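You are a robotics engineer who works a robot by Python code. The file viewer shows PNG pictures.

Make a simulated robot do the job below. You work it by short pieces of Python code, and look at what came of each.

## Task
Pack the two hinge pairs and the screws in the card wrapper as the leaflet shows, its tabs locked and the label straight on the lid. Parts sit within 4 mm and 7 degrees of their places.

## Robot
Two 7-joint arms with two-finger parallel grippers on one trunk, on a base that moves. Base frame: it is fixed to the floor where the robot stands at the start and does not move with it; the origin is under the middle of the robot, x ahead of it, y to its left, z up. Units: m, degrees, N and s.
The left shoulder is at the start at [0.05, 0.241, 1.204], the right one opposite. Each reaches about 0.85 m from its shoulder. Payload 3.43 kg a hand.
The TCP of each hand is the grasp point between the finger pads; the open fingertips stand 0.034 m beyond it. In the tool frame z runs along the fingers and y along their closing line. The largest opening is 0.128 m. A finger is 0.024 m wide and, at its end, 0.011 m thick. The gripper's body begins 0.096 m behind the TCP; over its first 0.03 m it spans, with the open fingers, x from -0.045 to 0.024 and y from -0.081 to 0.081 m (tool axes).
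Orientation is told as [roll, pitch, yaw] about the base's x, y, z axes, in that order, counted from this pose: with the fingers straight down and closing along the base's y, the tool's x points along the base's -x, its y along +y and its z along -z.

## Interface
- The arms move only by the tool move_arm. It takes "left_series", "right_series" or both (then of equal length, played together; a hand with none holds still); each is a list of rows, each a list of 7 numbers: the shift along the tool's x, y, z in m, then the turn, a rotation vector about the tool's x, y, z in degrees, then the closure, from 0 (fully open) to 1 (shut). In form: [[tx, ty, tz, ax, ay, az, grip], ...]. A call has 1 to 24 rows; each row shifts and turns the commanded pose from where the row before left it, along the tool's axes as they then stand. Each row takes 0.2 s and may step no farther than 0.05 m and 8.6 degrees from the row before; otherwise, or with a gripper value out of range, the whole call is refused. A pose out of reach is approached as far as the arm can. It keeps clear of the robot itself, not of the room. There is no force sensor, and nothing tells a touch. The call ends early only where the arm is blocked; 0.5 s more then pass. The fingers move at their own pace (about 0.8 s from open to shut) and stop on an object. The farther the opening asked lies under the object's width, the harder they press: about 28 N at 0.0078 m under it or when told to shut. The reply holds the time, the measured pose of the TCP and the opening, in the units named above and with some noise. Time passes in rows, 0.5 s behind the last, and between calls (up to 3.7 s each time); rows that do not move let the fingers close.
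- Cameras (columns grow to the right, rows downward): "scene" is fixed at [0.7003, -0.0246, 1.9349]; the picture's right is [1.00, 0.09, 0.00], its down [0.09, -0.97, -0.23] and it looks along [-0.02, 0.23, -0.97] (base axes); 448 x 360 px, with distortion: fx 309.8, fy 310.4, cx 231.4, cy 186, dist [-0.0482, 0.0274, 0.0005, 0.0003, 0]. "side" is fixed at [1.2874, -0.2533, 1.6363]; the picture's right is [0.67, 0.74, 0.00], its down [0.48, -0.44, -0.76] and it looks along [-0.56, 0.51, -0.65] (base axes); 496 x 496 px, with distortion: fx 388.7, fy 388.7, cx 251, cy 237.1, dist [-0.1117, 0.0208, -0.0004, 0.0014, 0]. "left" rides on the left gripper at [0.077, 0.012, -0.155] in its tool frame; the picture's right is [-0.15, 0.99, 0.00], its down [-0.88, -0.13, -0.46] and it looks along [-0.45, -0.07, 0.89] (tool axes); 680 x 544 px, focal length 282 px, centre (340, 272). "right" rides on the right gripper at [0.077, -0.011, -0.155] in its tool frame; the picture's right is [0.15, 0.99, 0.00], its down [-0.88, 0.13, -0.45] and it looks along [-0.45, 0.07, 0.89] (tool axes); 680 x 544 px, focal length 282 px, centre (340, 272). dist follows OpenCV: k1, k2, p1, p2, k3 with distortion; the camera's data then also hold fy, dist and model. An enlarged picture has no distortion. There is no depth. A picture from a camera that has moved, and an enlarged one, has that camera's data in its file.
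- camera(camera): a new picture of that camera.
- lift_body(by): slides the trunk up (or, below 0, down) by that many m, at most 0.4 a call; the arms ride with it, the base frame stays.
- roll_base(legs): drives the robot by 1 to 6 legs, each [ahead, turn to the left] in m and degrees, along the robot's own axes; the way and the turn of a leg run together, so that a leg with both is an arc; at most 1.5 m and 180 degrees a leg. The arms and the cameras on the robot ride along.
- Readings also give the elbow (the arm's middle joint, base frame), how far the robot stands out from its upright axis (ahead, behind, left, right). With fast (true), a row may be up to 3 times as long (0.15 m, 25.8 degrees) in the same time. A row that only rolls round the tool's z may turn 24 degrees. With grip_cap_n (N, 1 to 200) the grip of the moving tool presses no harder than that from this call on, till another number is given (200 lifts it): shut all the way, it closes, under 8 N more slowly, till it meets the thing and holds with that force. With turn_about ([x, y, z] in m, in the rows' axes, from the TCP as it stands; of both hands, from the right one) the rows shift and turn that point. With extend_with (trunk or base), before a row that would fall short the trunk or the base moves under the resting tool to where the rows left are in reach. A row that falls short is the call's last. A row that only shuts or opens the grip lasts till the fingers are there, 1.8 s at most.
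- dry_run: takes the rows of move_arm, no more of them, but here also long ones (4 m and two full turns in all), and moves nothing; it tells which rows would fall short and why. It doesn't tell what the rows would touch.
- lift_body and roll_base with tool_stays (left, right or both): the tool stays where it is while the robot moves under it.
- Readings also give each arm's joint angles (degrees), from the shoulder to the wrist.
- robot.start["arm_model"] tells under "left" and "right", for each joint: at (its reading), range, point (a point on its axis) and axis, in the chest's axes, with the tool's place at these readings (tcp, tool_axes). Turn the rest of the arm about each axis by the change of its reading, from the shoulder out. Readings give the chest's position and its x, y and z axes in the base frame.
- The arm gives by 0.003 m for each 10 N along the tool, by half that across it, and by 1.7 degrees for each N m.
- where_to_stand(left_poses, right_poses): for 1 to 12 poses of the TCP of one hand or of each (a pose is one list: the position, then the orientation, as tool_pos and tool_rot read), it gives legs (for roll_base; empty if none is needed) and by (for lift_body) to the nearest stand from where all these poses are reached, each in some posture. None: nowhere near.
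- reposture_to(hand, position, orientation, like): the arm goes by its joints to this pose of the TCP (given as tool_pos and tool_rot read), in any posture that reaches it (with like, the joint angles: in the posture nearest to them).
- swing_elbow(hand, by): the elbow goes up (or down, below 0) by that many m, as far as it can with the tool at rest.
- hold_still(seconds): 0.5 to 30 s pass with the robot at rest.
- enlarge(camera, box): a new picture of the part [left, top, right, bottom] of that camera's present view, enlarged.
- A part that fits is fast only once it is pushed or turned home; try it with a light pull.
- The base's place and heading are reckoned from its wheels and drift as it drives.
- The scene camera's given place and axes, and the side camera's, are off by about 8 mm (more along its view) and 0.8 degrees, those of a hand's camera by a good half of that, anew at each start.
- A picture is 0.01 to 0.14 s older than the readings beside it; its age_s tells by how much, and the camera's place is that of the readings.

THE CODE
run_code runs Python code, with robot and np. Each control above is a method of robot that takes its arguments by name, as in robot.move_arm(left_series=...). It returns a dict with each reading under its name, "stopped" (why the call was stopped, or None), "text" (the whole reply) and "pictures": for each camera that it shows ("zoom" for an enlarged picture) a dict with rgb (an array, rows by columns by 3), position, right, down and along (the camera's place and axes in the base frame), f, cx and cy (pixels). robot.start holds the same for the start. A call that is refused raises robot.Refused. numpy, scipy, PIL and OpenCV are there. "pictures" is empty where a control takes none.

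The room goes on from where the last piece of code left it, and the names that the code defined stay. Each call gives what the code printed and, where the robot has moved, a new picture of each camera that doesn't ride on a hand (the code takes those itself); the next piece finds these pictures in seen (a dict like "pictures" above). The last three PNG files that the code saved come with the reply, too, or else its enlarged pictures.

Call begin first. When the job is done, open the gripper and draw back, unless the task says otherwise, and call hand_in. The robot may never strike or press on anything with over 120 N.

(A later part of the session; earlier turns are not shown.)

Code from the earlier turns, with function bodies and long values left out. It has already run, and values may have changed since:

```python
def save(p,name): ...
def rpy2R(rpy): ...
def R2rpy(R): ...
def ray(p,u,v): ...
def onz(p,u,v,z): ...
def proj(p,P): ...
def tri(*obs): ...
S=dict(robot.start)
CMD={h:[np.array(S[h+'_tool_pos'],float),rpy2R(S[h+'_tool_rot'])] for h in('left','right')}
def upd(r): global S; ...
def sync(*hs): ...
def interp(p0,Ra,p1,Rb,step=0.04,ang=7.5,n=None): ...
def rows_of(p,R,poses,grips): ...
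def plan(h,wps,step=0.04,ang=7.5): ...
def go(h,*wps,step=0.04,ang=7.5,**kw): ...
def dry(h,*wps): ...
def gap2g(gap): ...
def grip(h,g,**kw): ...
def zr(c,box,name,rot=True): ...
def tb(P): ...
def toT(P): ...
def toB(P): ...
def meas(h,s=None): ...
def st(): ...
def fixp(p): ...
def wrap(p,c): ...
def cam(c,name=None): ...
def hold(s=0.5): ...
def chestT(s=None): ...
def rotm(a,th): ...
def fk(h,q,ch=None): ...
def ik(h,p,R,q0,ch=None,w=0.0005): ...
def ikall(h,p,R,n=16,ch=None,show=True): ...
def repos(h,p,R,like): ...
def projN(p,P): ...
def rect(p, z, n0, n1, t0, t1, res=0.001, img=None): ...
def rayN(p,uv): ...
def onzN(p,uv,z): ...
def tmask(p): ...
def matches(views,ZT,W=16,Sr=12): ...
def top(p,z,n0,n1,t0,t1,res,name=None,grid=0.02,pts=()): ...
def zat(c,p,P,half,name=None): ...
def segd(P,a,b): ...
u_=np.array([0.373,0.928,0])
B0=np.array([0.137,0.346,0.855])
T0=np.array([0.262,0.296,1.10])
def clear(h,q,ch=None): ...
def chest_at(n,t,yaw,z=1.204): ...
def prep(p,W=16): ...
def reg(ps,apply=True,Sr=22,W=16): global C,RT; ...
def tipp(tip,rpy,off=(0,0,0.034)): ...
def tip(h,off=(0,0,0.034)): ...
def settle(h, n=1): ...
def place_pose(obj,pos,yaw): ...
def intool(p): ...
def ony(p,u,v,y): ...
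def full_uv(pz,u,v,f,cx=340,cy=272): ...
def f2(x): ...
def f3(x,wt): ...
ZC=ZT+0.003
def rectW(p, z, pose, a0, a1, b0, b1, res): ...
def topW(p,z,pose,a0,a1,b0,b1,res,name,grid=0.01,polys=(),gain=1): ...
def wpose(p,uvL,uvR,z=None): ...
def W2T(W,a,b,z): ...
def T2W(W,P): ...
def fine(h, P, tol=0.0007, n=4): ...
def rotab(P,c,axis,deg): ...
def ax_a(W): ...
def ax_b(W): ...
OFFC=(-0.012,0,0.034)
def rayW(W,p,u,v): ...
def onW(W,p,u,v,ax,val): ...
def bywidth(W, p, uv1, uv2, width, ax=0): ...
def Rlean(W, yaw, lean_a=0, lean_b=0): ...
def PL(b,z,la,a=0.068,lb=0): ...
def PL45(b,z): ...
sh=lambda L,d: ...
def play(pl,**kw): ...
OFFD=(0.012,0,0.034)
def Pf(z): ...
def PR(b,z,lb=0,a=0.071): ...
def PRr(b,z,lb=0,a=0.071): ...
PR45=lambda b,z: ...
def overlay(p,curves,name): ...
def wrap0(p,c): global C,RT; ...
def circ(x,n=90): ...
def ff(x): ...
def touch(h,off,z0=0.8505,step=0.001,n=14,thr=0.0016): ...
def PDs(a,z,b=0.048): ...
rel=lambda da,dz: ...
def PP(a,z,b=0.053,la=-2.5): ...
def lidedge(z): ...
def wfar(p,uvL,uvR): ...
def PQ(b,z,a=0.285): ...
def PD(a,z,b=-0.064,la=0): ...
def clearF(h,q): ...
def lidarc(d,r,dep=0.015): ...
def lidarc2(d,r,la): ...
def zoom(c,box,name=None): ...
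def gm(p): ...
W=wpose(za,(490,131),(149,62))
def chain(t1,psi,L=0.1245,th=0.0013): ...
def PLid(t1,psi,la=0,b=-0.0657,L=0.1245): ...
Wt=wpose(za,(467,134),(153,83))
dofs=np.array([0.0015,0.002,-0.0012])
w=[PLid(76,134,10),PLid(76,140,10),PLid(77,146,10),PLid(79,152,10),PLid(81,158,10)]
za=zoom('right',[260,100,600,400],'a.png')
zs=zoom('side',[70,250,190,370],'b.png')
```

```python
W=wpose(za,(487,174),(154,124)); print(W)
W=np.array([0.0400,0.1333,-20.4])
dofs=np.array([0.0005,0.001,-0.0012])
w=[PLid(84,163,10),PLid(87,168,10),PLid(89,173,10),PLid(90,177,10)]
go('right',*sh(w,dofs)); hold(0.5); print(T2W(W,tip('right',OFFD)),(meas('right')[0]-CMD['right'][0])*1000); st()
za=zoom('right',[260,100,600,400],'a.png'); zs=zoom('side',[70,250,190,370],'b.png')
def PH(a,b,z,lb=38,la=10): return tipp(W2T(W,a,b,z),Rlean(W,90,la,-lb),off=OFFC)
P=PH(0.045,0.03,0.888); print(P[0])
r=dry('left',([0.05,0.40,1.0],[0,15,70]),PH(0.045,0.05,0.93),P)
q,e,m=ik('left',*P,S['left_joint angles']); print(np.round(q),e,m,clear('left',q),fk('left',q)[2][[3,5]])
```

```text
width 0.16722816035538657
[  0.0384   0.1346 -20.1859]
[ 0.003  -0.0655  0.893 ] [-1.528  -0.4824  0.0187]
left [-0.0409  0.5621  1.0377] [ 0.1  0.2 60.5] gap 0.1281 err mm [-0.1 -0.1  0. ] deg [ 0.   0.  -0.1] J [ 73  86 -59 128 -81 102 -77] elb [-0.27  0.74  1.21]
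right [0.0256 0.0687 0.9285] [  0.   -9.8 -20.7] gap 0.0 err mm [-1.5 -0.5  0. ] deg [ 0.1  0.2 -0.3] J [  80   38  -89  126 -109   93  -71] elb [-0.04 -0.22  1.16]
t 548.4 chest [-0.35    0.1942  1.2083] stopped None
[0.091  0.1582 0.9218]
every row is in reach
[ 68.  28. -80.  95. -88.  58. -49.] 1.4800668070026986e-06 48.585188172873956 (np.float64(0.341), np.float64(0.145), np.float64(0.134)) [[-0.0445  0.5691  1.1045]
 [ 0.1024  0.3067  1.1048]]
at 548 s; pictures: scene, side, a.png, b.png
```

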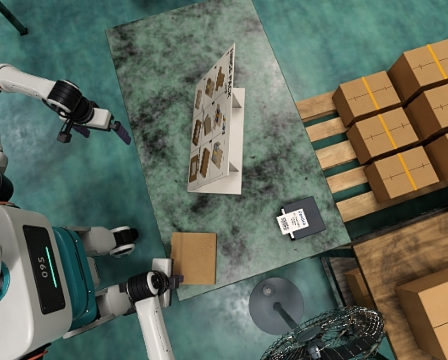

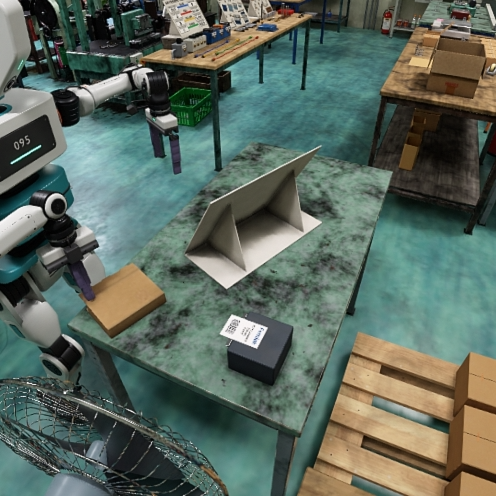

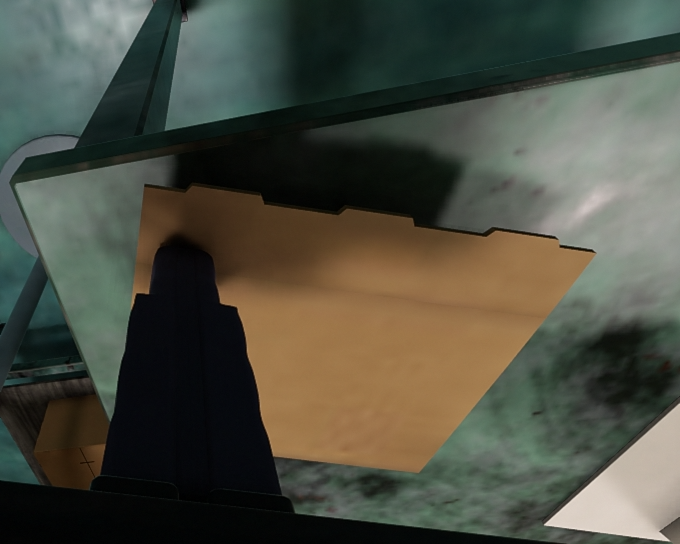

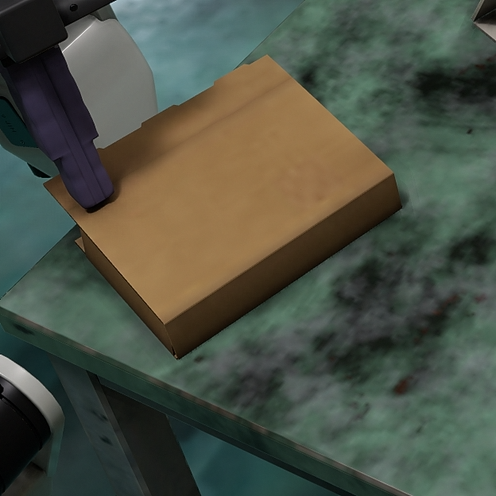

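```python
from scipy.spatial import cKDTree
def boxpts(x0,x1,y0,y1,z0,z1,s=0.008):
    g=np.stack(np.meshgrid(*[np.linspace(a,b,max(2,int((b-a)/s)+1)) for a,b in((x0,x1),(y0,y1),(z0,z1))]),-1).reshape(-1,3); return g
def handpts(h,gap=0):
    sy=0.011 if h=='left' else -0.011
    cyl=boxpts(-0.05,0.05,-0.05,0.05,-0.285,-0.13); cyl=cyl[np.hypot(cyl[:,0],cyl[:,1])<0.0505]
    L=[boxpts(-0.027,0.027,-0.081,0.081,-0.14,-0.096),boxpts(-0.046,-0.02,-0.02,0.02,-0.135,-0.096),cyl,boxpts(0.03,0.10,sy-0.02,sy+0.02,-0.185,-0.14)]
    for s in(1,-1):
        a,b=sorted([s*gap/2,s*(gap/2+0.011)]); L.append(boxpts(-0.012,0.012,a,b,0.005,0.034,0.005))
        a,b=sorted([s*gap/2,s*(gap/2+0.021)]); L.append(boxpts(-0.012,0.012,a,b,-0.096,0.005))
    return np.vstack(L)
def hh(PL_,PR_,gl=0,gr=0):
    A=handpts('left',gl)@PL_[1].T+PL_[0]; B=handpts('right',gr)@PR_[1].T+PR_[0]
    return round(float(cKDTree(A).query(B)[0].min()),3)
def hl(h,P,g=0): return round(float(cKDTree(LEAF2).query(handpts(h,g)@P[1].T+P[0])[0].min()),3)
LEAF2=np.array([B0+(T0-B0)*a+u_*b for a in np.linspace(0,1,40) for b in np.linspace(0,0.44,60)])
grip('left',1.0,grip_cap_n=20)
for P in (PH(0.045,0.06,0.94),PH(0.045,0.03,0.90),PH(0.045,0.03,0.888)): print(hh(P,meas('right')),hl('left',P))
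for P in (PD(-0.015,0.90,b=-0.03,la=10),PD(-0.015,0.86,b=-0.03,la=10)): print(hh(PH(0.045,0.03,0.888),P))
go('left',([0.04,0.42,1.0],[0,15,70]),PH(0.045,0.07,0.94),PH(0.045,0.03,0.905)); print(fine('left',PH(0.045,0.03,0.900),n=2)); st()
za=zoom('left',[140,100,540,420],'a.png'); zs=zoom('side',[60,230,200,370],'b.png')
```

```text
0.064 0.059
0.044 0.077
0.035 0.076
0.005
0.019
[ 0.5  0.4 -0.6]
left [0.0915 0.1586 0.9332] [-10.4  37.9  69.3] gap 0.0 err mm [-0.5  0.4 -0.9] deg [ 0.2 -0.3 -0.3] J [ 61  26 -68  97 -94  67 -48] elb [-0.05  0.56  1.07]
right [0.0258 0.0686 0.9285] [  0.   -9.8 -20.7] gap 0.0 err mm [-1.3 -0.6  0. ] deg [ 0.1  0.2 -0.3] J [  82   38  -90  126 -108   93  -70] elb [-0.04 -0.22  1.17]
t 558.1 chest [-0.3491  0.1925  1.2039] stopped None
at 558 s; pictures: scene, side, a.png, b.png
```

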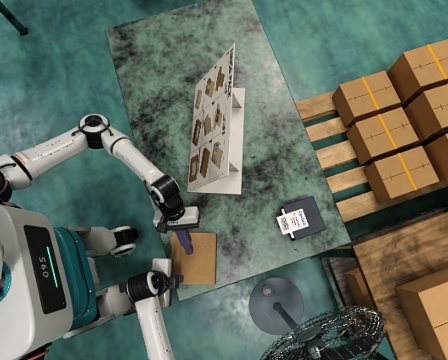

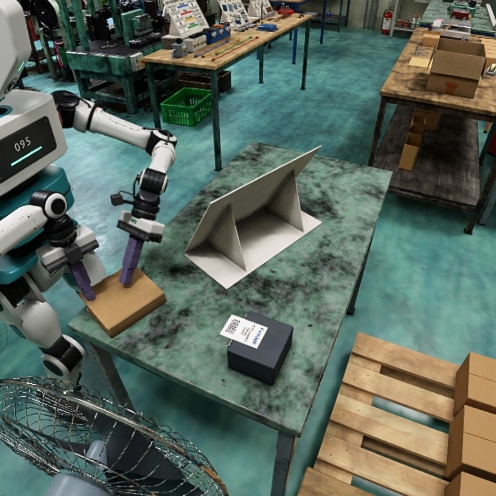

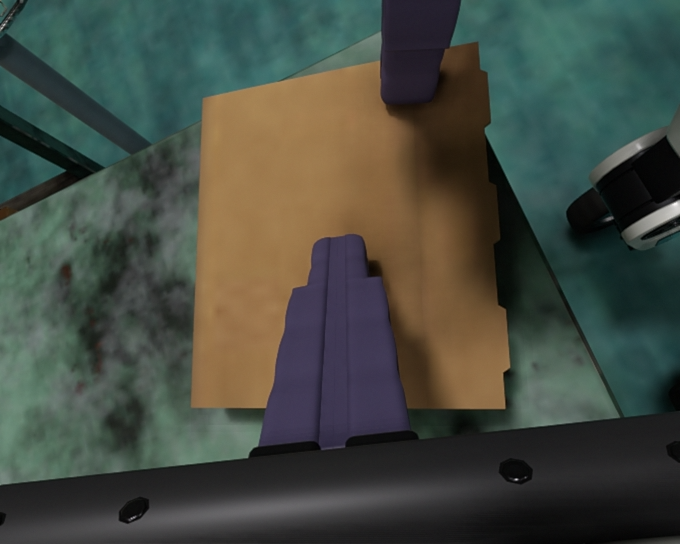

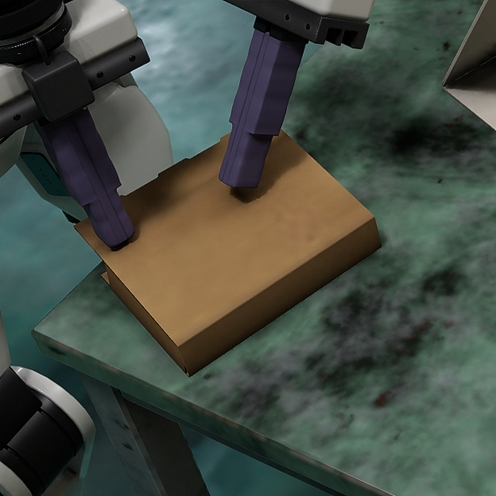

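```python
print('h2',bywidth(W,za,(202,98),(191,407),0.1666,ax=1),'edge',bywidth(W,za,(477,42),(506,409),0.1666,ax=1))
e0=(meas('left')[0]-CMD['left'][0])[2]
for i in range(14):
    go('left',(CMD['left'][0]+[0,0,-0.0015],None)); hold(0.5); ov=(meas('left')[0]-CMD['left'][0])[2]-e0
    print(T2W(W,tip('left',OFFC)),round(ov,4))
    if ov>0.0028: break
za=zoom('left',[140,100,540,420],'a.png'); zs=zoom('side',[60,250,180,370],'b.png')
```

```text
h2 (array([ 0.1276, -0.0821,  0.8877]), array([0.1264, 0.0845, 0.887 ])) edge (array([-0.0188, -0.0818,  0.896 ]), array([-0.0198,  0.0847,  0.8961]))
[0.0457 0.0303 0.8984] 0.0005
[0.0446 0.0315 0.8974] 0.001
[0.0444 0.0304 0.8937] -0.0012
[0.0444 0.0304 0.8939] 0.0005
[0.0443 0.03   0.8924] 0.0004
[0.0448 0.0302 0.891 ] 0.0005
[0.0454 0.0308 0.888 ] -0.001
[0.0435 0.0315 0.8875] -0.0
[0.0445 0.0306 0.8857] -0.0003
[0.0446 0.0305 0.8855] 0.001
[0.0445 0.0305 0.8853] 0.0023
[0.0458 0.0307 0.8854] 0.0039
at 570 s; pictures: scene, side, a.png, b.png
```

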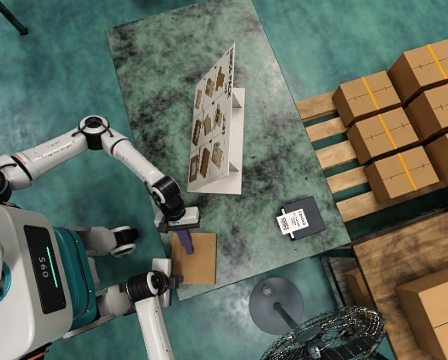

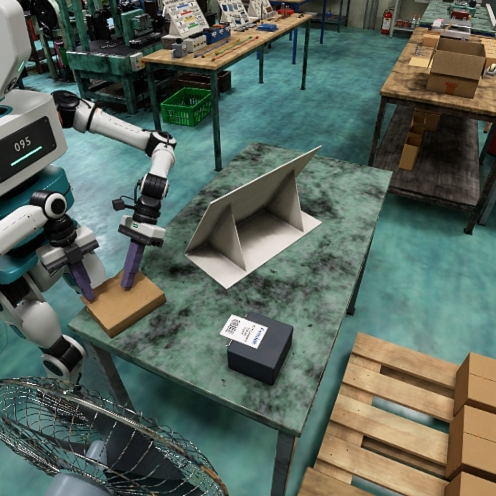

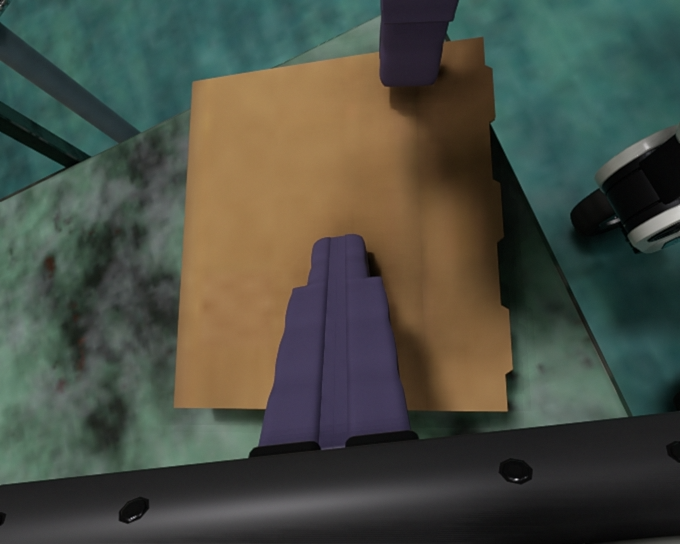

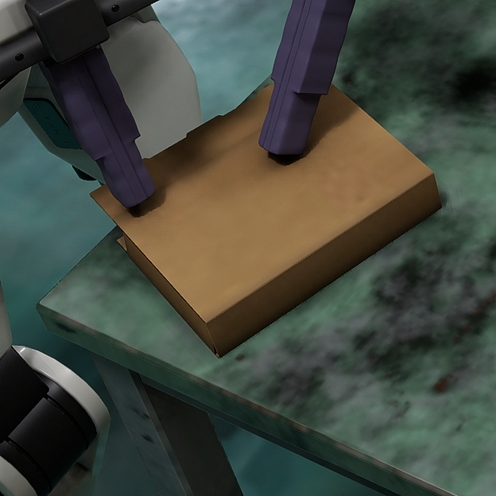

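```python
print('closed h2',bywidth(W,za,(192,81),(174,407),0.1666,ax=1),'edge',bywidth(W,za,(482,37),(508,411),0.1666,ax=1))
go('right',(CMD['right'][0]+[0,0,0.008],None))
go('left',(CMD['left'][0]+[0,0,0.004],None),(CMD['left'][0]+[0,0,0.0078],None)); hold(0.5); print(T2W(W,tip('left',OFFC)))
za=zoom('left',[140,100,540,420],'a.png')
P=PD(-0.03,0.905,b=-0.06,la=10); print(hh(meas('left'),P)); go('right',P); hold(0.5)
zb=zoom('right',[220,100,600,404],'b.png'); zs=zoom('side',[60,250,180,370],'c.png'); st()
```

```text
closed h2 (array([ 0.1277, -0.0811,  0.8871]), array([0.1266, 0.0855, 0.8864])) edge (array([-0.0187, -0.0813,  0.8848]), array([-0.0198,  0.0853,  0.8849]))
[0.0435 0.0302 0.8899]
0.024
left [0.0897 0.1588 0.9236] [-9.9 38.  70.1] gap 0.0 err mm [-2.3  0.6 -0.3] deg [0.2 0.1 0.2] J [ 60  26 -68  96 -94  66 -48] elb [-0.06  0.56  1.07]
right [-0.0053  0.085   0.9427] [  0.   -9.8 -20.7] gap 0.0 err mm [-1.8 -0.5  2.1] deg [ 0.1  0.2 -0.3] J [  83   35  -89  130 -105   96  -63] elb [-0.03 -0.2   1.17]
t 572.8 chest [-0.3491  0.1925  1.2039] stopped None
at 573 s; pictures: scene, side, a.png, b.png, c.png
```

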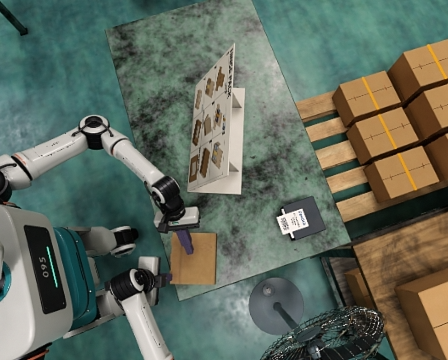

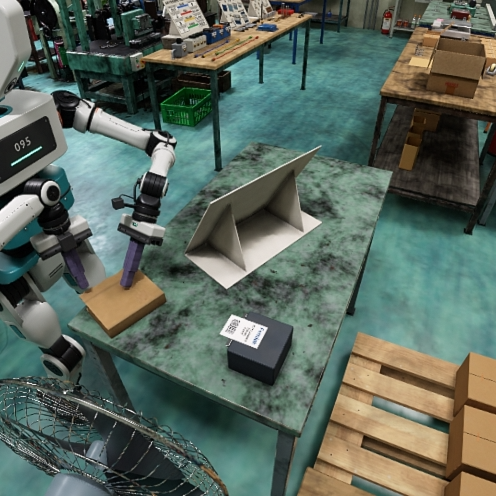

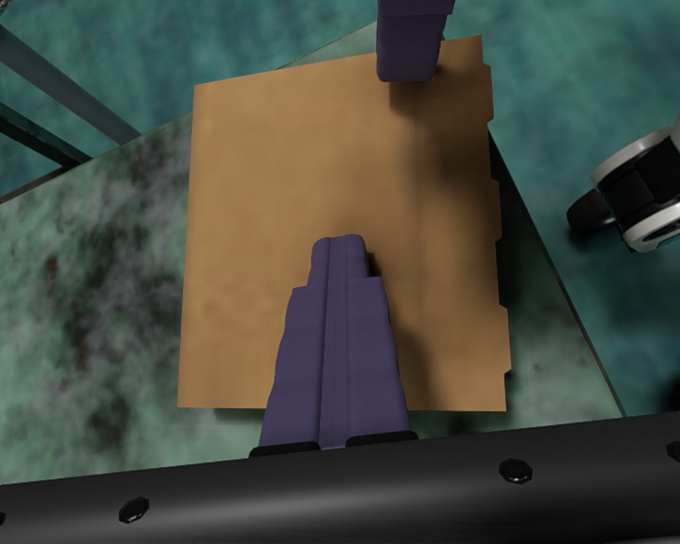

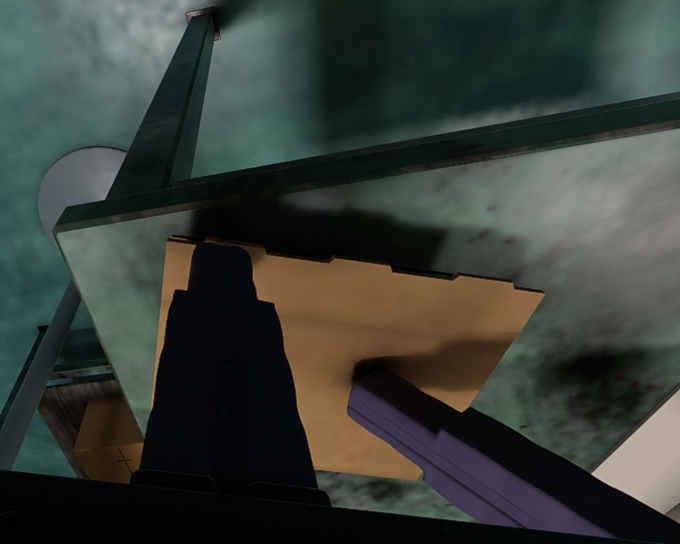

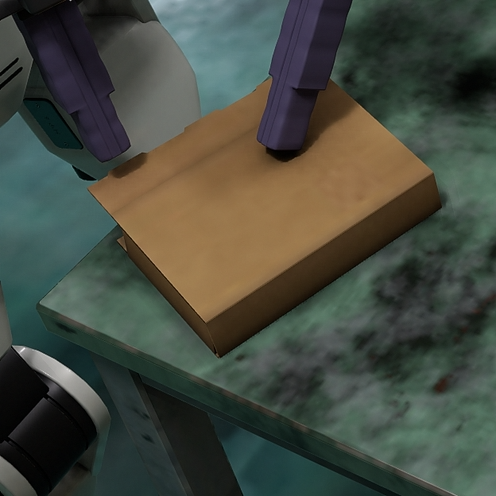

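```python
def PS(th,h3a,h3z,r=0.024,b=-0.055,la=15,lb=8):
    t=np.radians(th); a=h3a-r*np.cos(t)-0.0013*np.sin(t); z=h3z-r*np.sin(t)+0.0013*np.cos(t)
    return tipp(W2T(W,a,b,z),Rlean(W,0,la,lb),off=OFFC)
go('left',(CMD['left'][0]+[0.0008,0,-0.0058],None)); hold(0.5); print(T2W(W,tip('left',OFFC)))
print([hh(meas('left'),PS(t,0.0135,0.884)) for t in (-40,0,30,60,90)])
r=dry('right',*[PS(t,0.0135,0.884) for t in (-40,0,30,60,90)])
P=PS(0,0.0135,0.900); go('right',P); print(fine('right',P,n=2)); dofs=CMD['right'][0]-P[0]
go('right',*sh([PS(0,0.0135,0.890)]+[PS(t,0.0135,0.884) for t in (0,10,20,30,40,50)],dofs)); hold(0.5); print(T2W(W,tip('right',OFFC)),(meas('right')[0]-CMD['right'][0])*1000)
zb=zoom('right',[220,100,600,404],'a.png'); za=zoom('left',[140,100,540,420],'b.png'); zs=zoom('side',[60,250,180,370],'c.png')
```

```text
[0.0444 0.03   0.8853]
[0.047, 0.053, 0.057, 0.06, 0.057]
every row is in reach
[0.1 0.2 2.3]
[-0.0029 -0.0559  0.8695] [-2.1001 -1.2382  3.1892]
at 579 s; pictures: scene, side, a.png, b.png, c.png
```

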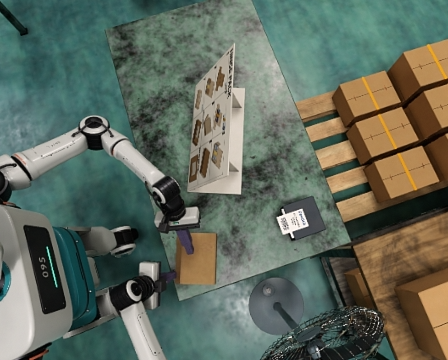

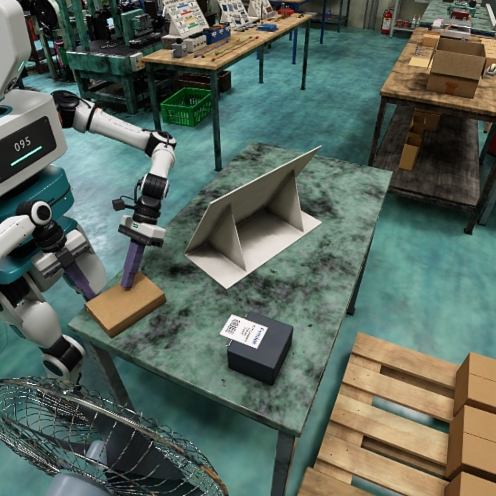

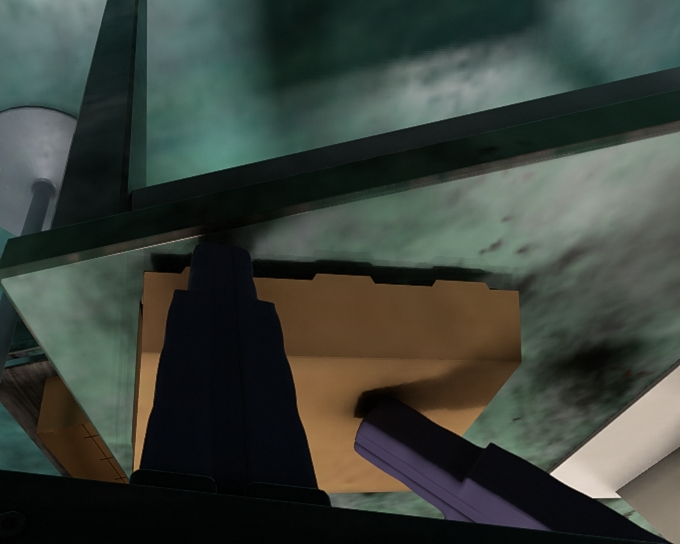

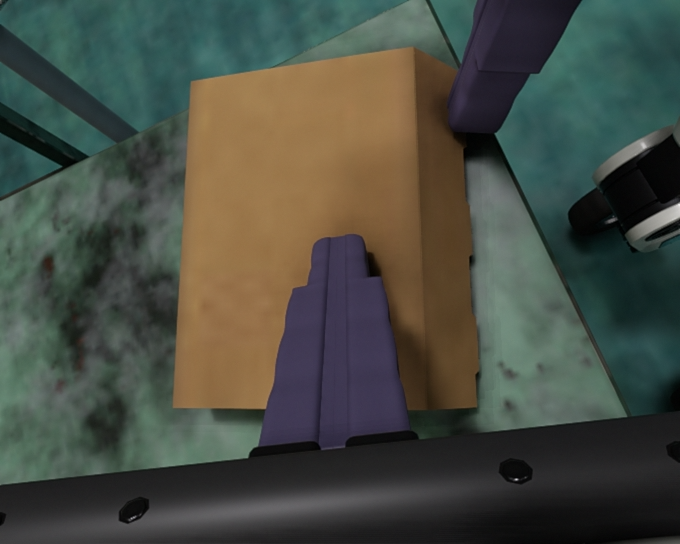

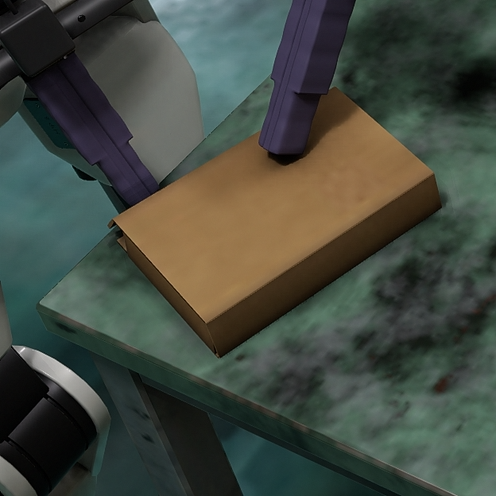

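```python
print('h3',bywidth(W,zb,(141,351),(521,361),0.1666,ax=1),'edge',bywidth(W,zb,(144,271),(519,292),0.1666,ax=1))
def both(l=None,r=None,**kw):
    pl={}
    if l: pl['left']=plan('left',l)
    if r: pl['right']=plan('right',r)
    return play(pl,**kw)
L0=CMD['left'][0].copy(); dofs=dofs+[0,0,-0.0015]
both(l=[(L0+[0,0,0.002],None),(L0+[0,0,0.004],None),(L0+[0,0,0.0058],None)],
     r=sh([PS(52,0.0135,0.8865),PS(56,0.0135,0.889),PS(62,0.0135,0.8905),PS(70,0.0135,0.8905)],dofs)); hold(0.5)
print(T2W(W,tip('left',OFFC)),T2W(W,tip('right',OFFC)),(meas('right')[0]-CMD['right'][0])*1000)
zb=zoom('right',[220,130,560,402],'a.png'); za=zoom('left',[140,100,540,420],'b.png'); zs=zoom('side',[70,270,150,350],'c.png')
```

```text
h3 (array([ 0.012 , -0.0831,  0.8856]), array([0.0118, 0.0835, 0.8853])) edge (array([-0.0093, -0.0832,  0.8623]), array([-0.009 ,  0.0834,  0.8626]))
[0.0461 0.0307 0.8883] [ 0.0028 -0.0549  0.8677] [-2.7842  0.1302  1.0477]
at 581 s; pictures: scene, side, a.png, b.png, c.png
```

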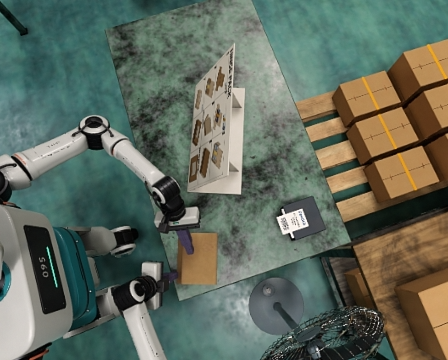

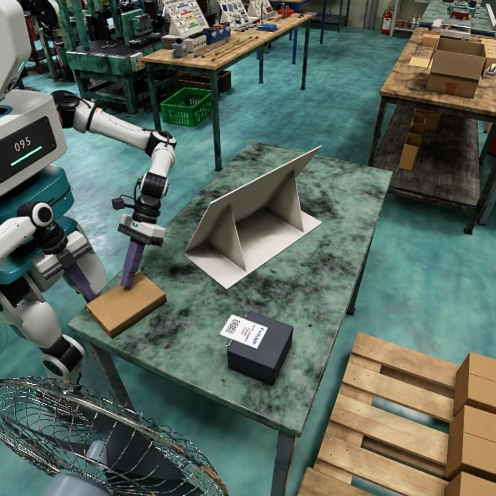

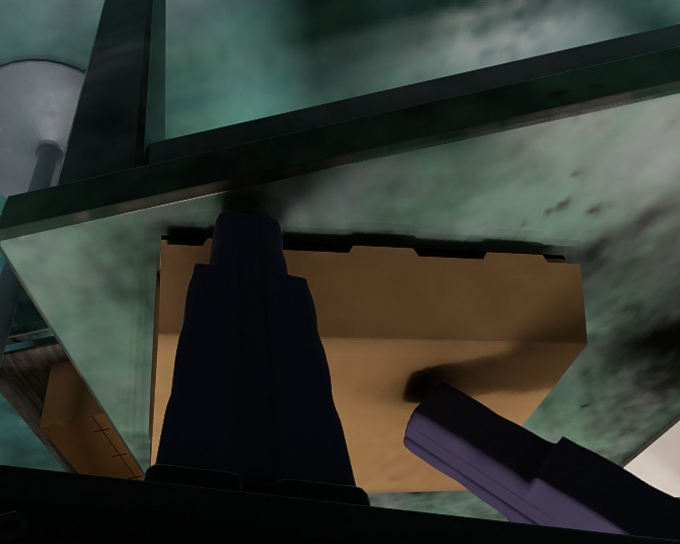

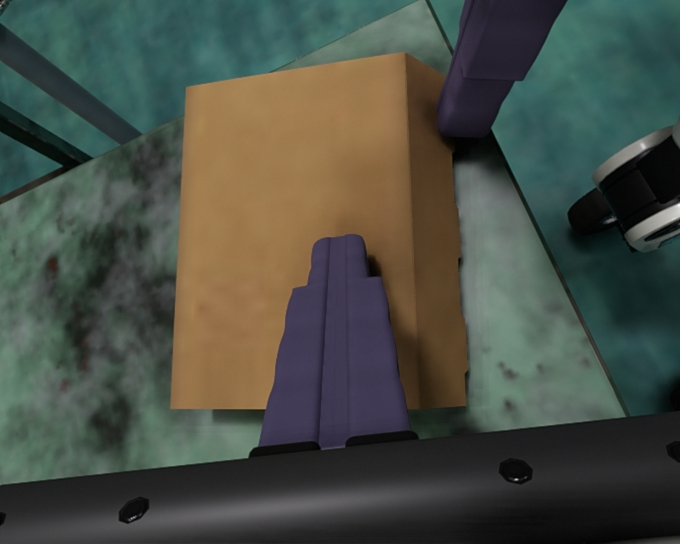

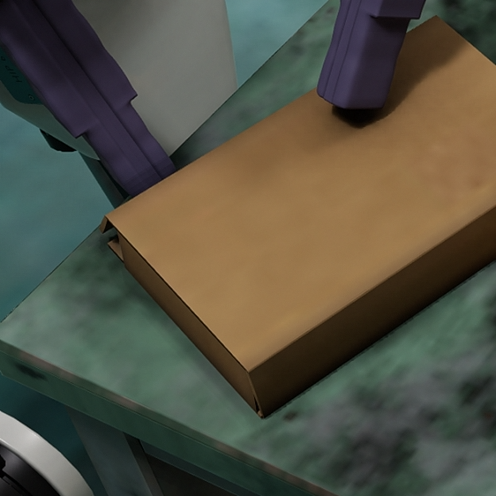

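```python
print('h3',bywidth(W,zb,(156,332),(586,343),0.1666,ax=1),'edge',bywidth(W,zb,(161,240),(580,265),0.1666,ax=1))
print('h2',bywidth(W,za,(186,87),(170,408),0.1666,ax=1))
go('left',(CMD['left'][0]+[0,0,0.001]-ax_a(W)*0.002,None))
go('right',*sh([PS(76,0.0145,0.891),PS(82,0.0145,0.891)],dofs)); hold(0.5)
print(T2W(W,tip('left',OFFC)),T2W(W,tip('right',OFFC)),(meas('right')[0]-CMD['right'][0])*1000)
zb=zoom('right',[220,130,560,402],'a.png'); za=zoom('left',[140,100,540,420],'b.png'); zs=zoom('side',[70,270,150,350],'c.png')
```

```text
h3 (array([ 0.0156, -0.0848,  0.8865]), array([0.0152, 0.0818, 0.8861])) edge (array([-0.0046, -0.0844,  0.861 ]), array([-0.004 ,  0.0822,  0.8615]))
h2 (array([ 0.1332, -0.0804,  0.8867]), array([0.1315, 0.0862, 0.8856]))
[0.0437 0.0303 0.8893] [ 0.0104 -0.055   0.8667] [-1.3354 -0.5699  0.9252]
at 583 s; pictures: scene, side, a.png, b.png, c.png
```

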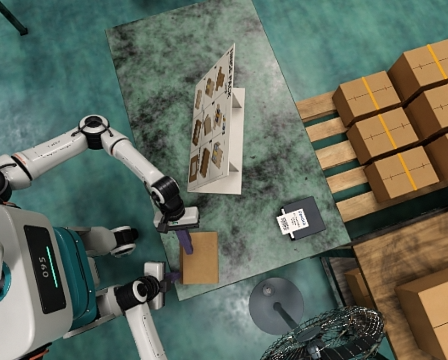

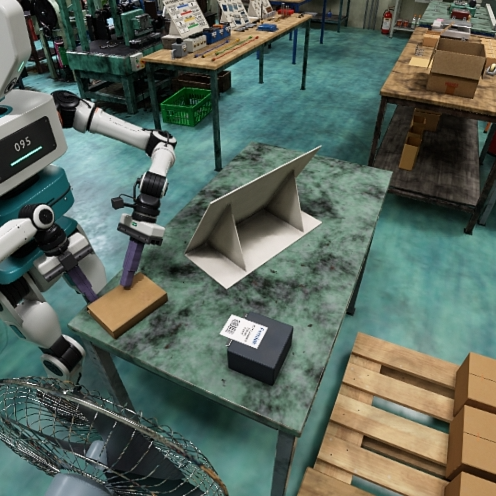

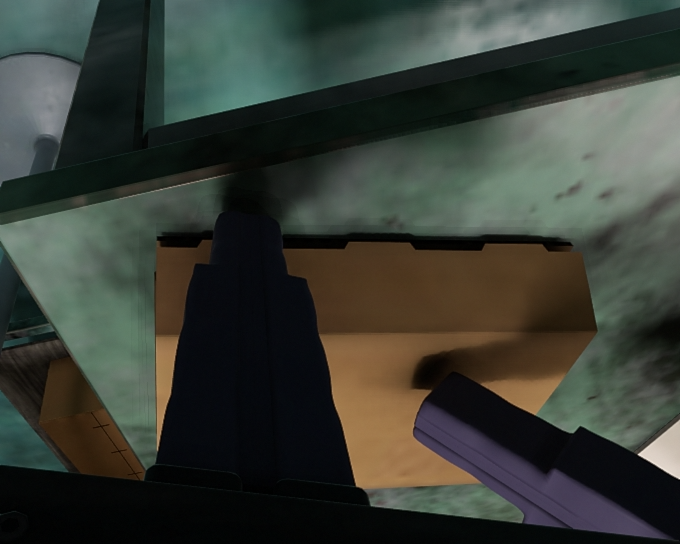

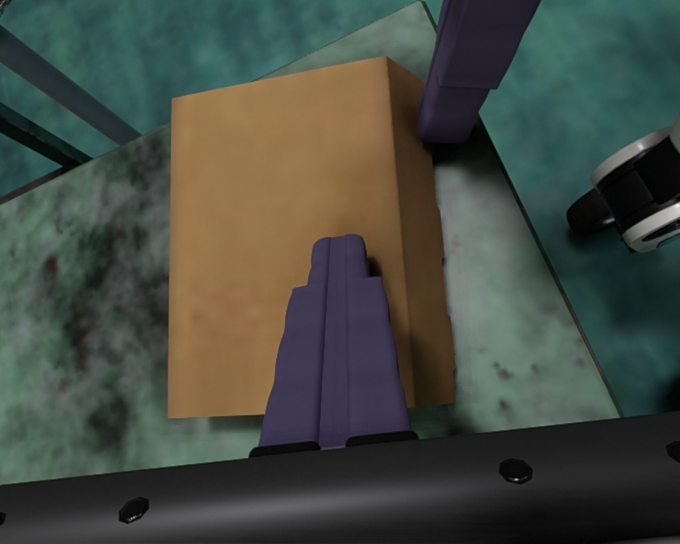

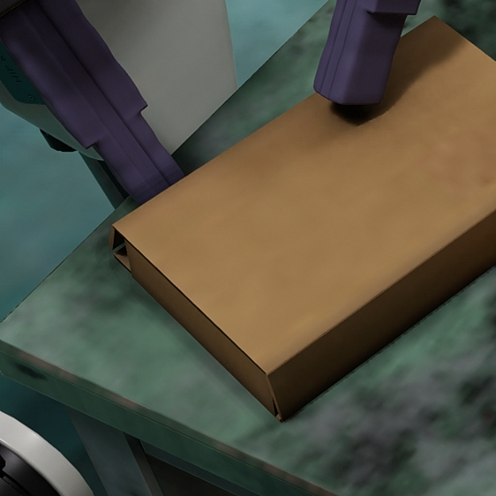

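```python
h3=bywidth(W,zb,(156,333),(597,331),0.1666,ax=1); print(h3)
a_,b_=onz(zb,156,333,0.8865),onz(zb,597,331,0.8865); print('h3 by height',T2W(W,a_),T2W(W,b_),np.linalg.norm(a_-b_))
a_,b_=onz(zb,158,235,ZC),onz(zb,571,241,ZC); print('base front',T2W(W,a_),T2W(W,b_),np.linalg.norm(a_-b_))
a_,b_=onz(za,172,98,0.8865),onz(za,168,417,0.8865); print('h2',T2W(W,a_),T2W(W,b_),np.linalg.norm(a_-b_))
W=wpose(zb,(571,241),(158,235)); print(W)
def PB(a,b,z,lb=15,yaw=0): return tipp(W2T(W,a,b,z),Rlean(W,yaw,0,-lb),off=OFFD)
for lb in (15,22):
    P=PB(0.135,-0.02,0.866,lb); q,e,m=ik('left',*P,S['left_joint angles']); print(np.round(q),round(e,4),round(m),clear('left',q),hh(P,meas('right')),hl('left',P))
    dry('left',(CMD['left'][0]+[0,0,0.04],None),PB(0.14,0.0,0.92,lb),P)
```

```text
(array([ 0.0192, -0.0841,  0.8902]), array([0.0157, 0.0824, 0.8863]))
h3 by height [ 0.0232 -0.084   0.8865] [0.0155 0.0821 0.8865] 0.16628711027426288
base front [ 0.0068 -0.0845  0.853 ] [-0.0016  0.0805  0.853 ] 0.1651322612332122
h2 [ 0.1396 -0.0765  0.8865] [0.1304 0.0893 0.8865] 0.16599327766680635
width 0.1651322612332122
[  0.0418   0.1305 -17.4939]
[  81.  -14.  -89.   37.  -85.   77. -150.] 0.0004 9 (np.float64(0.273), np.float64(0.163), np.float64(0.176)) 0.064 0.124
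every row is in reach
[  78.   -9.  -85.   40.  -83.   75. -153.] 0.0003 14 (np.float64(0.268), np.float64(0.135), np.float64(0.144)) 0.068 0.09
every row is in reach
at 583 s; pictures: scene, side
```

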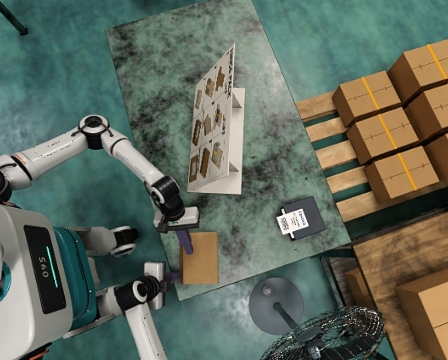

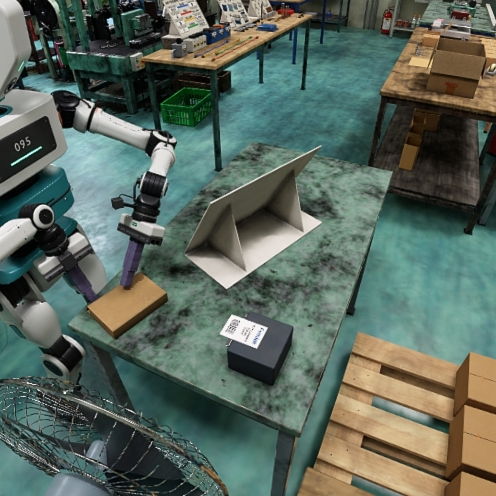

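```python
P=PB(0.140,-0.02,0.867,14)
w=[(CMD['left'][0]+[0.01,0.01,0.04],None),tipp(W2T(W,0.11,0.05,0.935),Rlean(W,60,5,-25),off=OFFD),PB(0.142,0.02,0.93,16),PB(0.142,-0.02,0.91,14),P]
poses,_=plan('left',w); print(min(hh(p,meas('right'),0.07) for p in poses),min(hl('left',p,0.07) for p in poses))
r=dry('left',*w,PB(0.128,-0.02,0.867,14))
for s in(1,-1): print(T2W(W,P[0]+P[1]@np.array([0.012,s*0.046,0.034])),T2W(W,P[0]+P[1]@np.array([0.012,s*0.035,0.034])))
if 'every row' in r['text']:
    go('left',w[0],step=0.015); zs=zoom('side',[70,260,170,360],'a.png')
    go('left',(*w[1],gap2g(0.07)),*w[2:4]); go('left',P,step=0.015); print(fine('left',P,n=2)); st()
    za=zoom('left',[140,0,540,320],'b.png'); zs=zoom('side',[70,260,170,360],'c.png')
```

```text
0.049 0.051
every row is in reach
[0.14   0.0246 0.8559] [0.14   0.014  0.8585]
[ 0.14   -0.0646  0.8781] [ 0.14   -0.054   0.8755]
[ 0.1 -0.4  0.5]
left [0.1833 0.0732 0.9005] [-14.    0.  -17.3] gap 0.07 err mm [-1.  -0.  -0.8] deg [ 0.   0.1 -0.1] J [  78  -16  -80   33  -95   81 -151] elb [-0.02  0.34  1.15]
right [0.0103 0.0811 0.8961] [  8.3 -14.7 -22.4] gap 0.0 err mm [-1.1 -0.8  0.8] deg [0.1 0.1 0.1] J [  76   41  -95  134 -124   86  -63] elb [-0.05 -0.23  1.15]
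t 590.0 chest [-0.3511  0.1933  1.204 ] stopped None
at 590 s; pictures: scene, side, a.png, b.png, c.png
```

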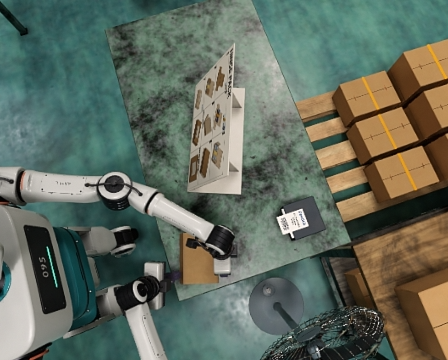

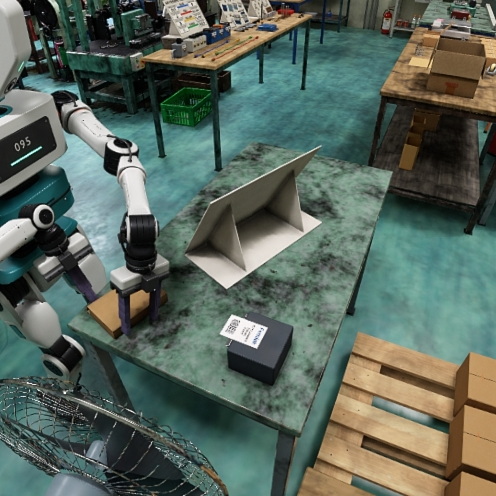

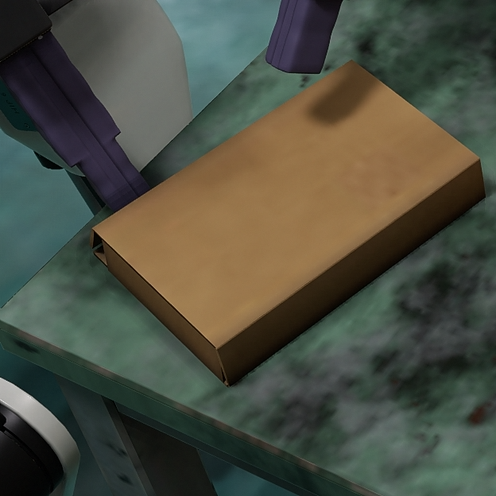

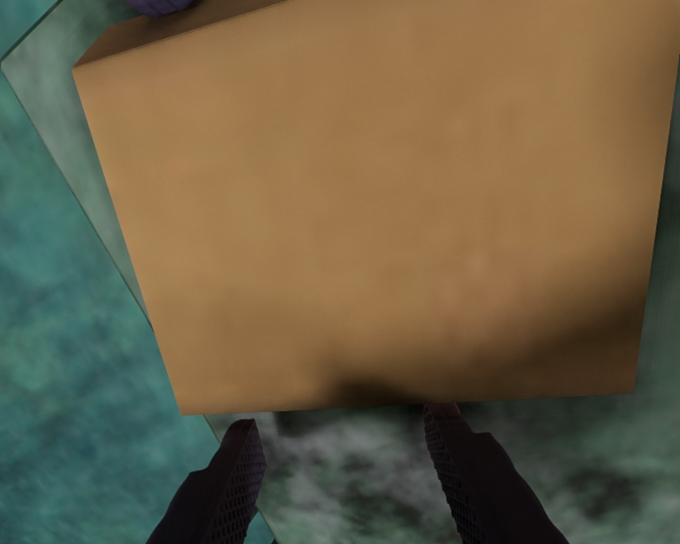

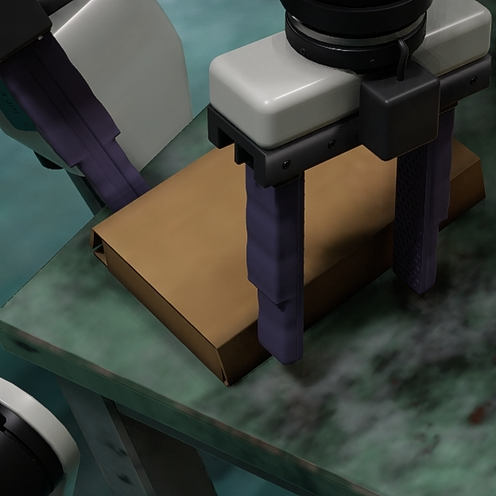

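```python
h2=[T2W(W,onz(za,u,v,0.887)) for u,v in[(181,414),(635,393)]]; print(h2,np.linalg.norm(h2[0]-h2[1]))
ah=(h2[0][0]*0.6+h2[1][0]*0.4)
cur=T2W(W,tip('left',OFFD)); print(cur)
go('left',(CMD['left'][0]-ax_a(W)*(cur[0]-ah+0.002),None),step=0.003); hold(0.5); print(T2W(W,tip('left',OFFD)))
print('right finger',T2W(W,tip('right',OFFC)))
R0_=CMD['right'][0].copy()
go('right',(R0_+ax_a(W)*0.002+[0,0,0.001],None),(R0_+ax_a(W)*0.004+[0,0,0.0015],None)); hold(0.5)
print(T2W(W,tip('left',OFFD)),T2W(W,tip('right',OFFC)),(meas('right')[0]-CMD['right'][0])*1000)
zb=zoom('right',[220,130,560,402],'a.png'); za=zoom('left',[140,0,540,320],'b.png'); zs=zoom('side',[70,280,140,350],'c.png')
```

```text
[array([ 0.1336, -0.0807,  0.887 ]), array([0.1342, 0.086 , 0.887 ])] 0.1667078663928811
[ 0.1403 -0.0204  0.8675]
[ 0.1323 -0.0196  0.8665]
right finger [ 0.0054 -0.0536  0.8665]
[ 0.1323 -0.0196  0.8665] [ 0.0076 -0.053   0.869 ] [-2.5707  0.0366  1.8252]
at 593 s; pictures: scene, side, a.png, b.png, c.png
```

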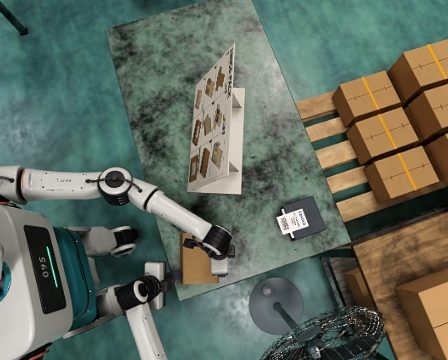

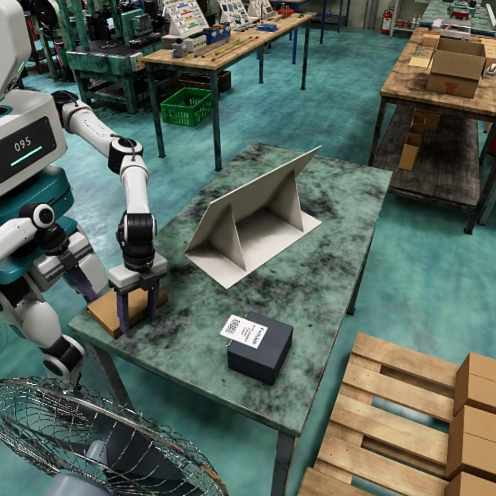

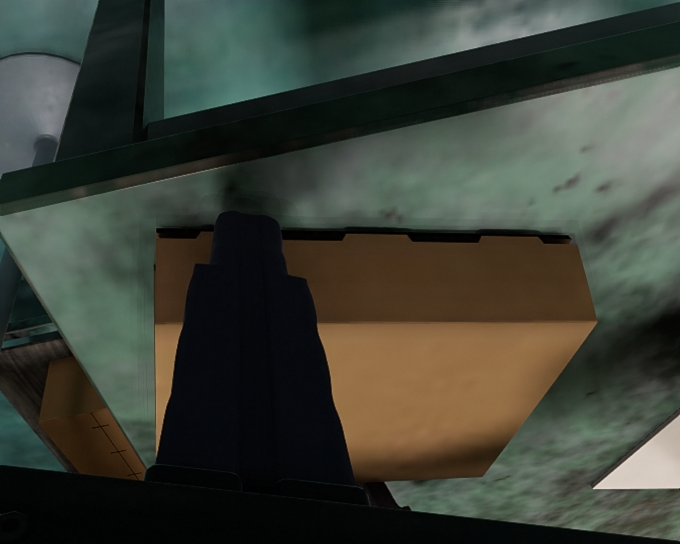

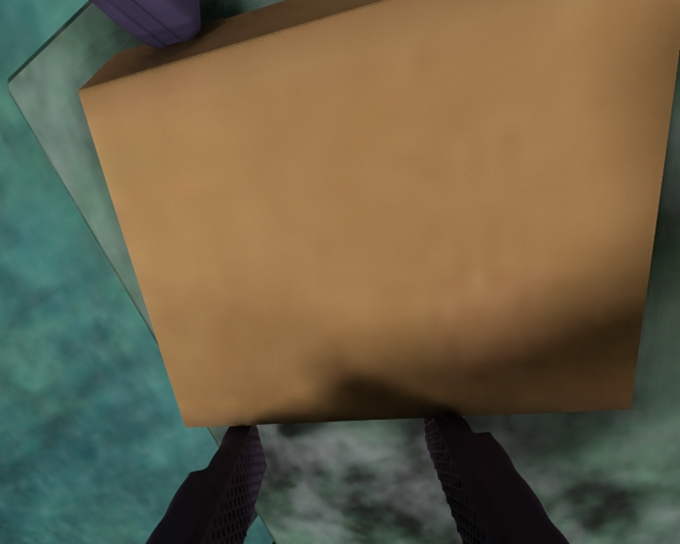

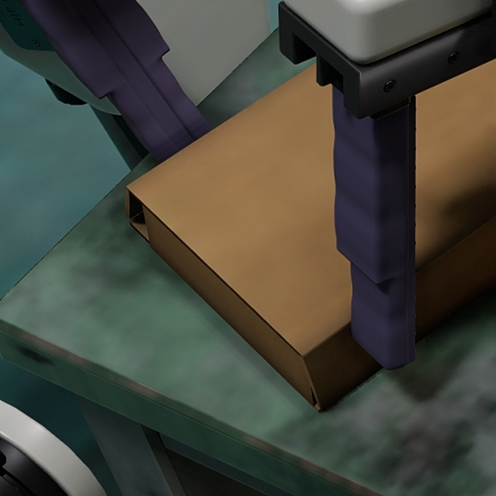

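```python
def frontstate(z,base,h3,edge):
    Wb=wpose(z,base[1],base[0]); 
    print('W',Wb,'h3',onW(Wb,z,*h3,1,0.0833),'edge',onW(Wb,z,*edge,1,0.0833)); return Wb
frontstate(zb,[(158,228),(569,235)],(597,321),(573,244))
print(bywidth(W,zb,(155,323),(597,321),0.1666,ax=1),bywidth(W,zb,(156,239),(573,244),0.1666,ax=1))
R0_=CMD['right'][0].copy(); L0=CMD['left'][0].copy()
both(l=[(L0-ax_a(W)*0.001,None),(L0-ax_a(W)*0.002,None)],r=[(R0_+ax_a(W)*0.002-[0,0,0.0005],None),(R0_+ax_a(W)*0.004-[0,0,0.001],None)]); hold(0.5)
print(T2W(W,tip('left',OFFD)),T2W(W,tip('right',OFFC)),(meas('right')[0]-CMD['right'][0])*1000,(meas('left')[0]-CMD['left'][0])*1000)
zb=zoom('right',[260,190,540,414],'a.png'); za=zoom('left',[140,0,540,320],'b.png'); zs=zoom('side',[70,280,140,350],'c.png')
```

```text
width 0.16513350543674318
W [  0.0413   0.1304 -17.2278] h3 [0.0153 0.0833 0.8866] edge [0.0018 0.0833 0.8565]
(array([ 0.0151, -0.0833,  0.8869]), array([0.0147, 0.0833, 0.8864])) (array([ 0.0019, -0.0834,  0.8571]), array([0.0011, 0.0831, 0.8565]))
[ 0.1321 -0.0197  0.8677] [ 0.0093 -0.0541  0.8688] [-4.8811 -0.3024  2.7252] [ 1.0284 -0.0088 -0.5421]
at 594 s; pictures: scene, side, a.png, b.png, c.png
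```

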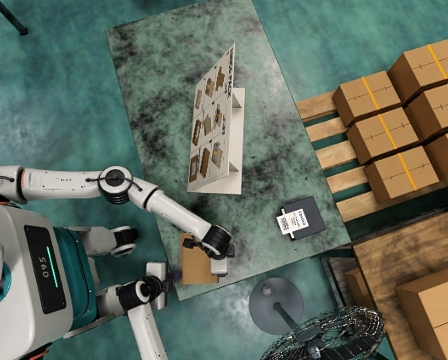

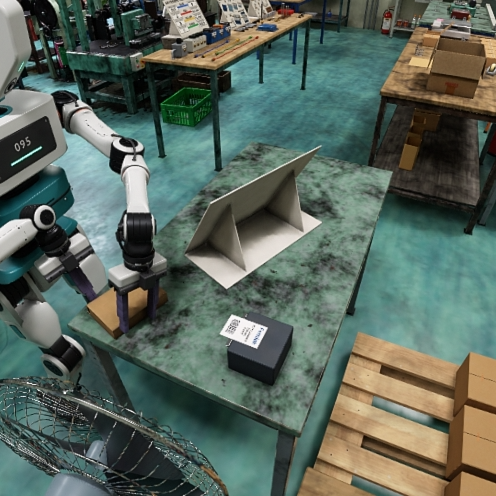

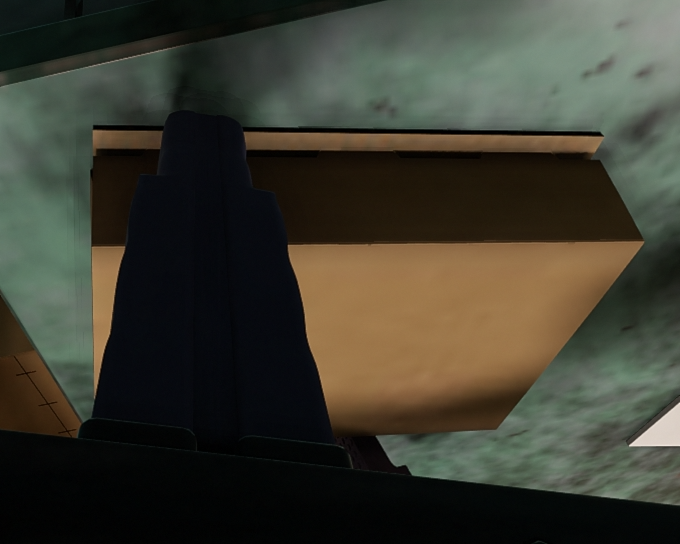

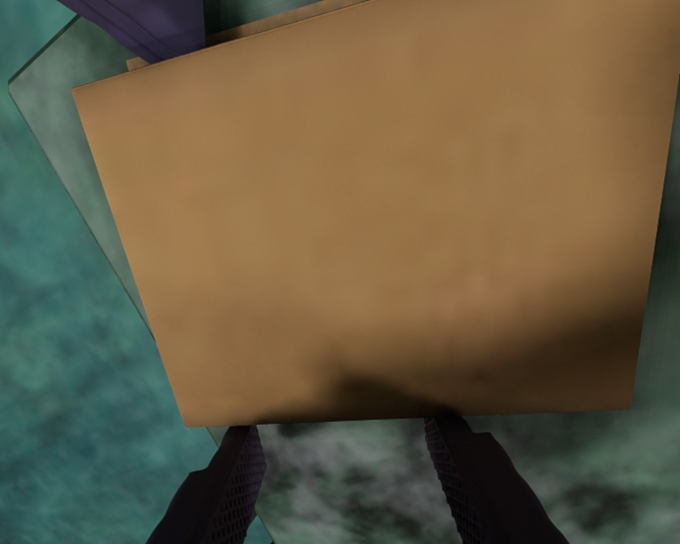

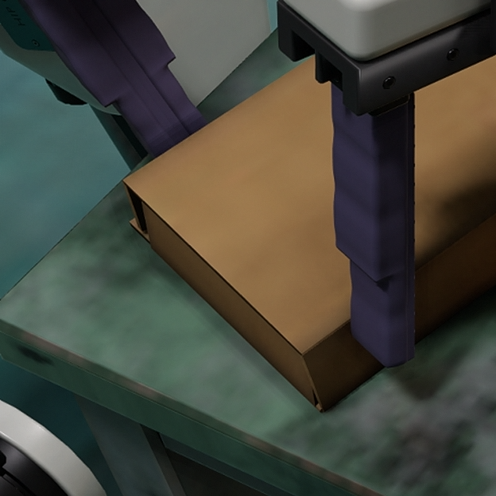

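```python
frontstate(zb,[(93,130),(604,136)],(644,240),(600,160))
R0_=CMD['right'][0].copy()
go('right',(R0_+[0,0,0.001],None),(R0_+[0,0,0.002],None)); hold(0.5)
print(T2W(W,tip('left',OFFD)),T2W(W,tip('right',OFFC)),(meas('right')[0]-CMD['right'][0])*1000,(meas('left')[0]-CMD['left'][0])*1000)
zb=zoom('right',[260,190,540,414],'a.png'); zc=zoom('right',[400,220,540,332],'b.png'); zs=zoom('side',[70,280,140,350],'c.png')
```

```text
width 0.1684317132741285
W [  0.0453   0.1309 -17.2286] h3 [0.0125 0.0833 0.8891] edge [0.0063 0.0833 0.8579]
[ 0.1326 -0.0203  0.8672] [ 0.0118 -0.0539  0.87  ] [-2.6266 -0.6449  1.7252] [ 1.4659 -0.7495 -1.0421]
at 596 s; pictures: scene, side, a.png, b.png, c.png
```

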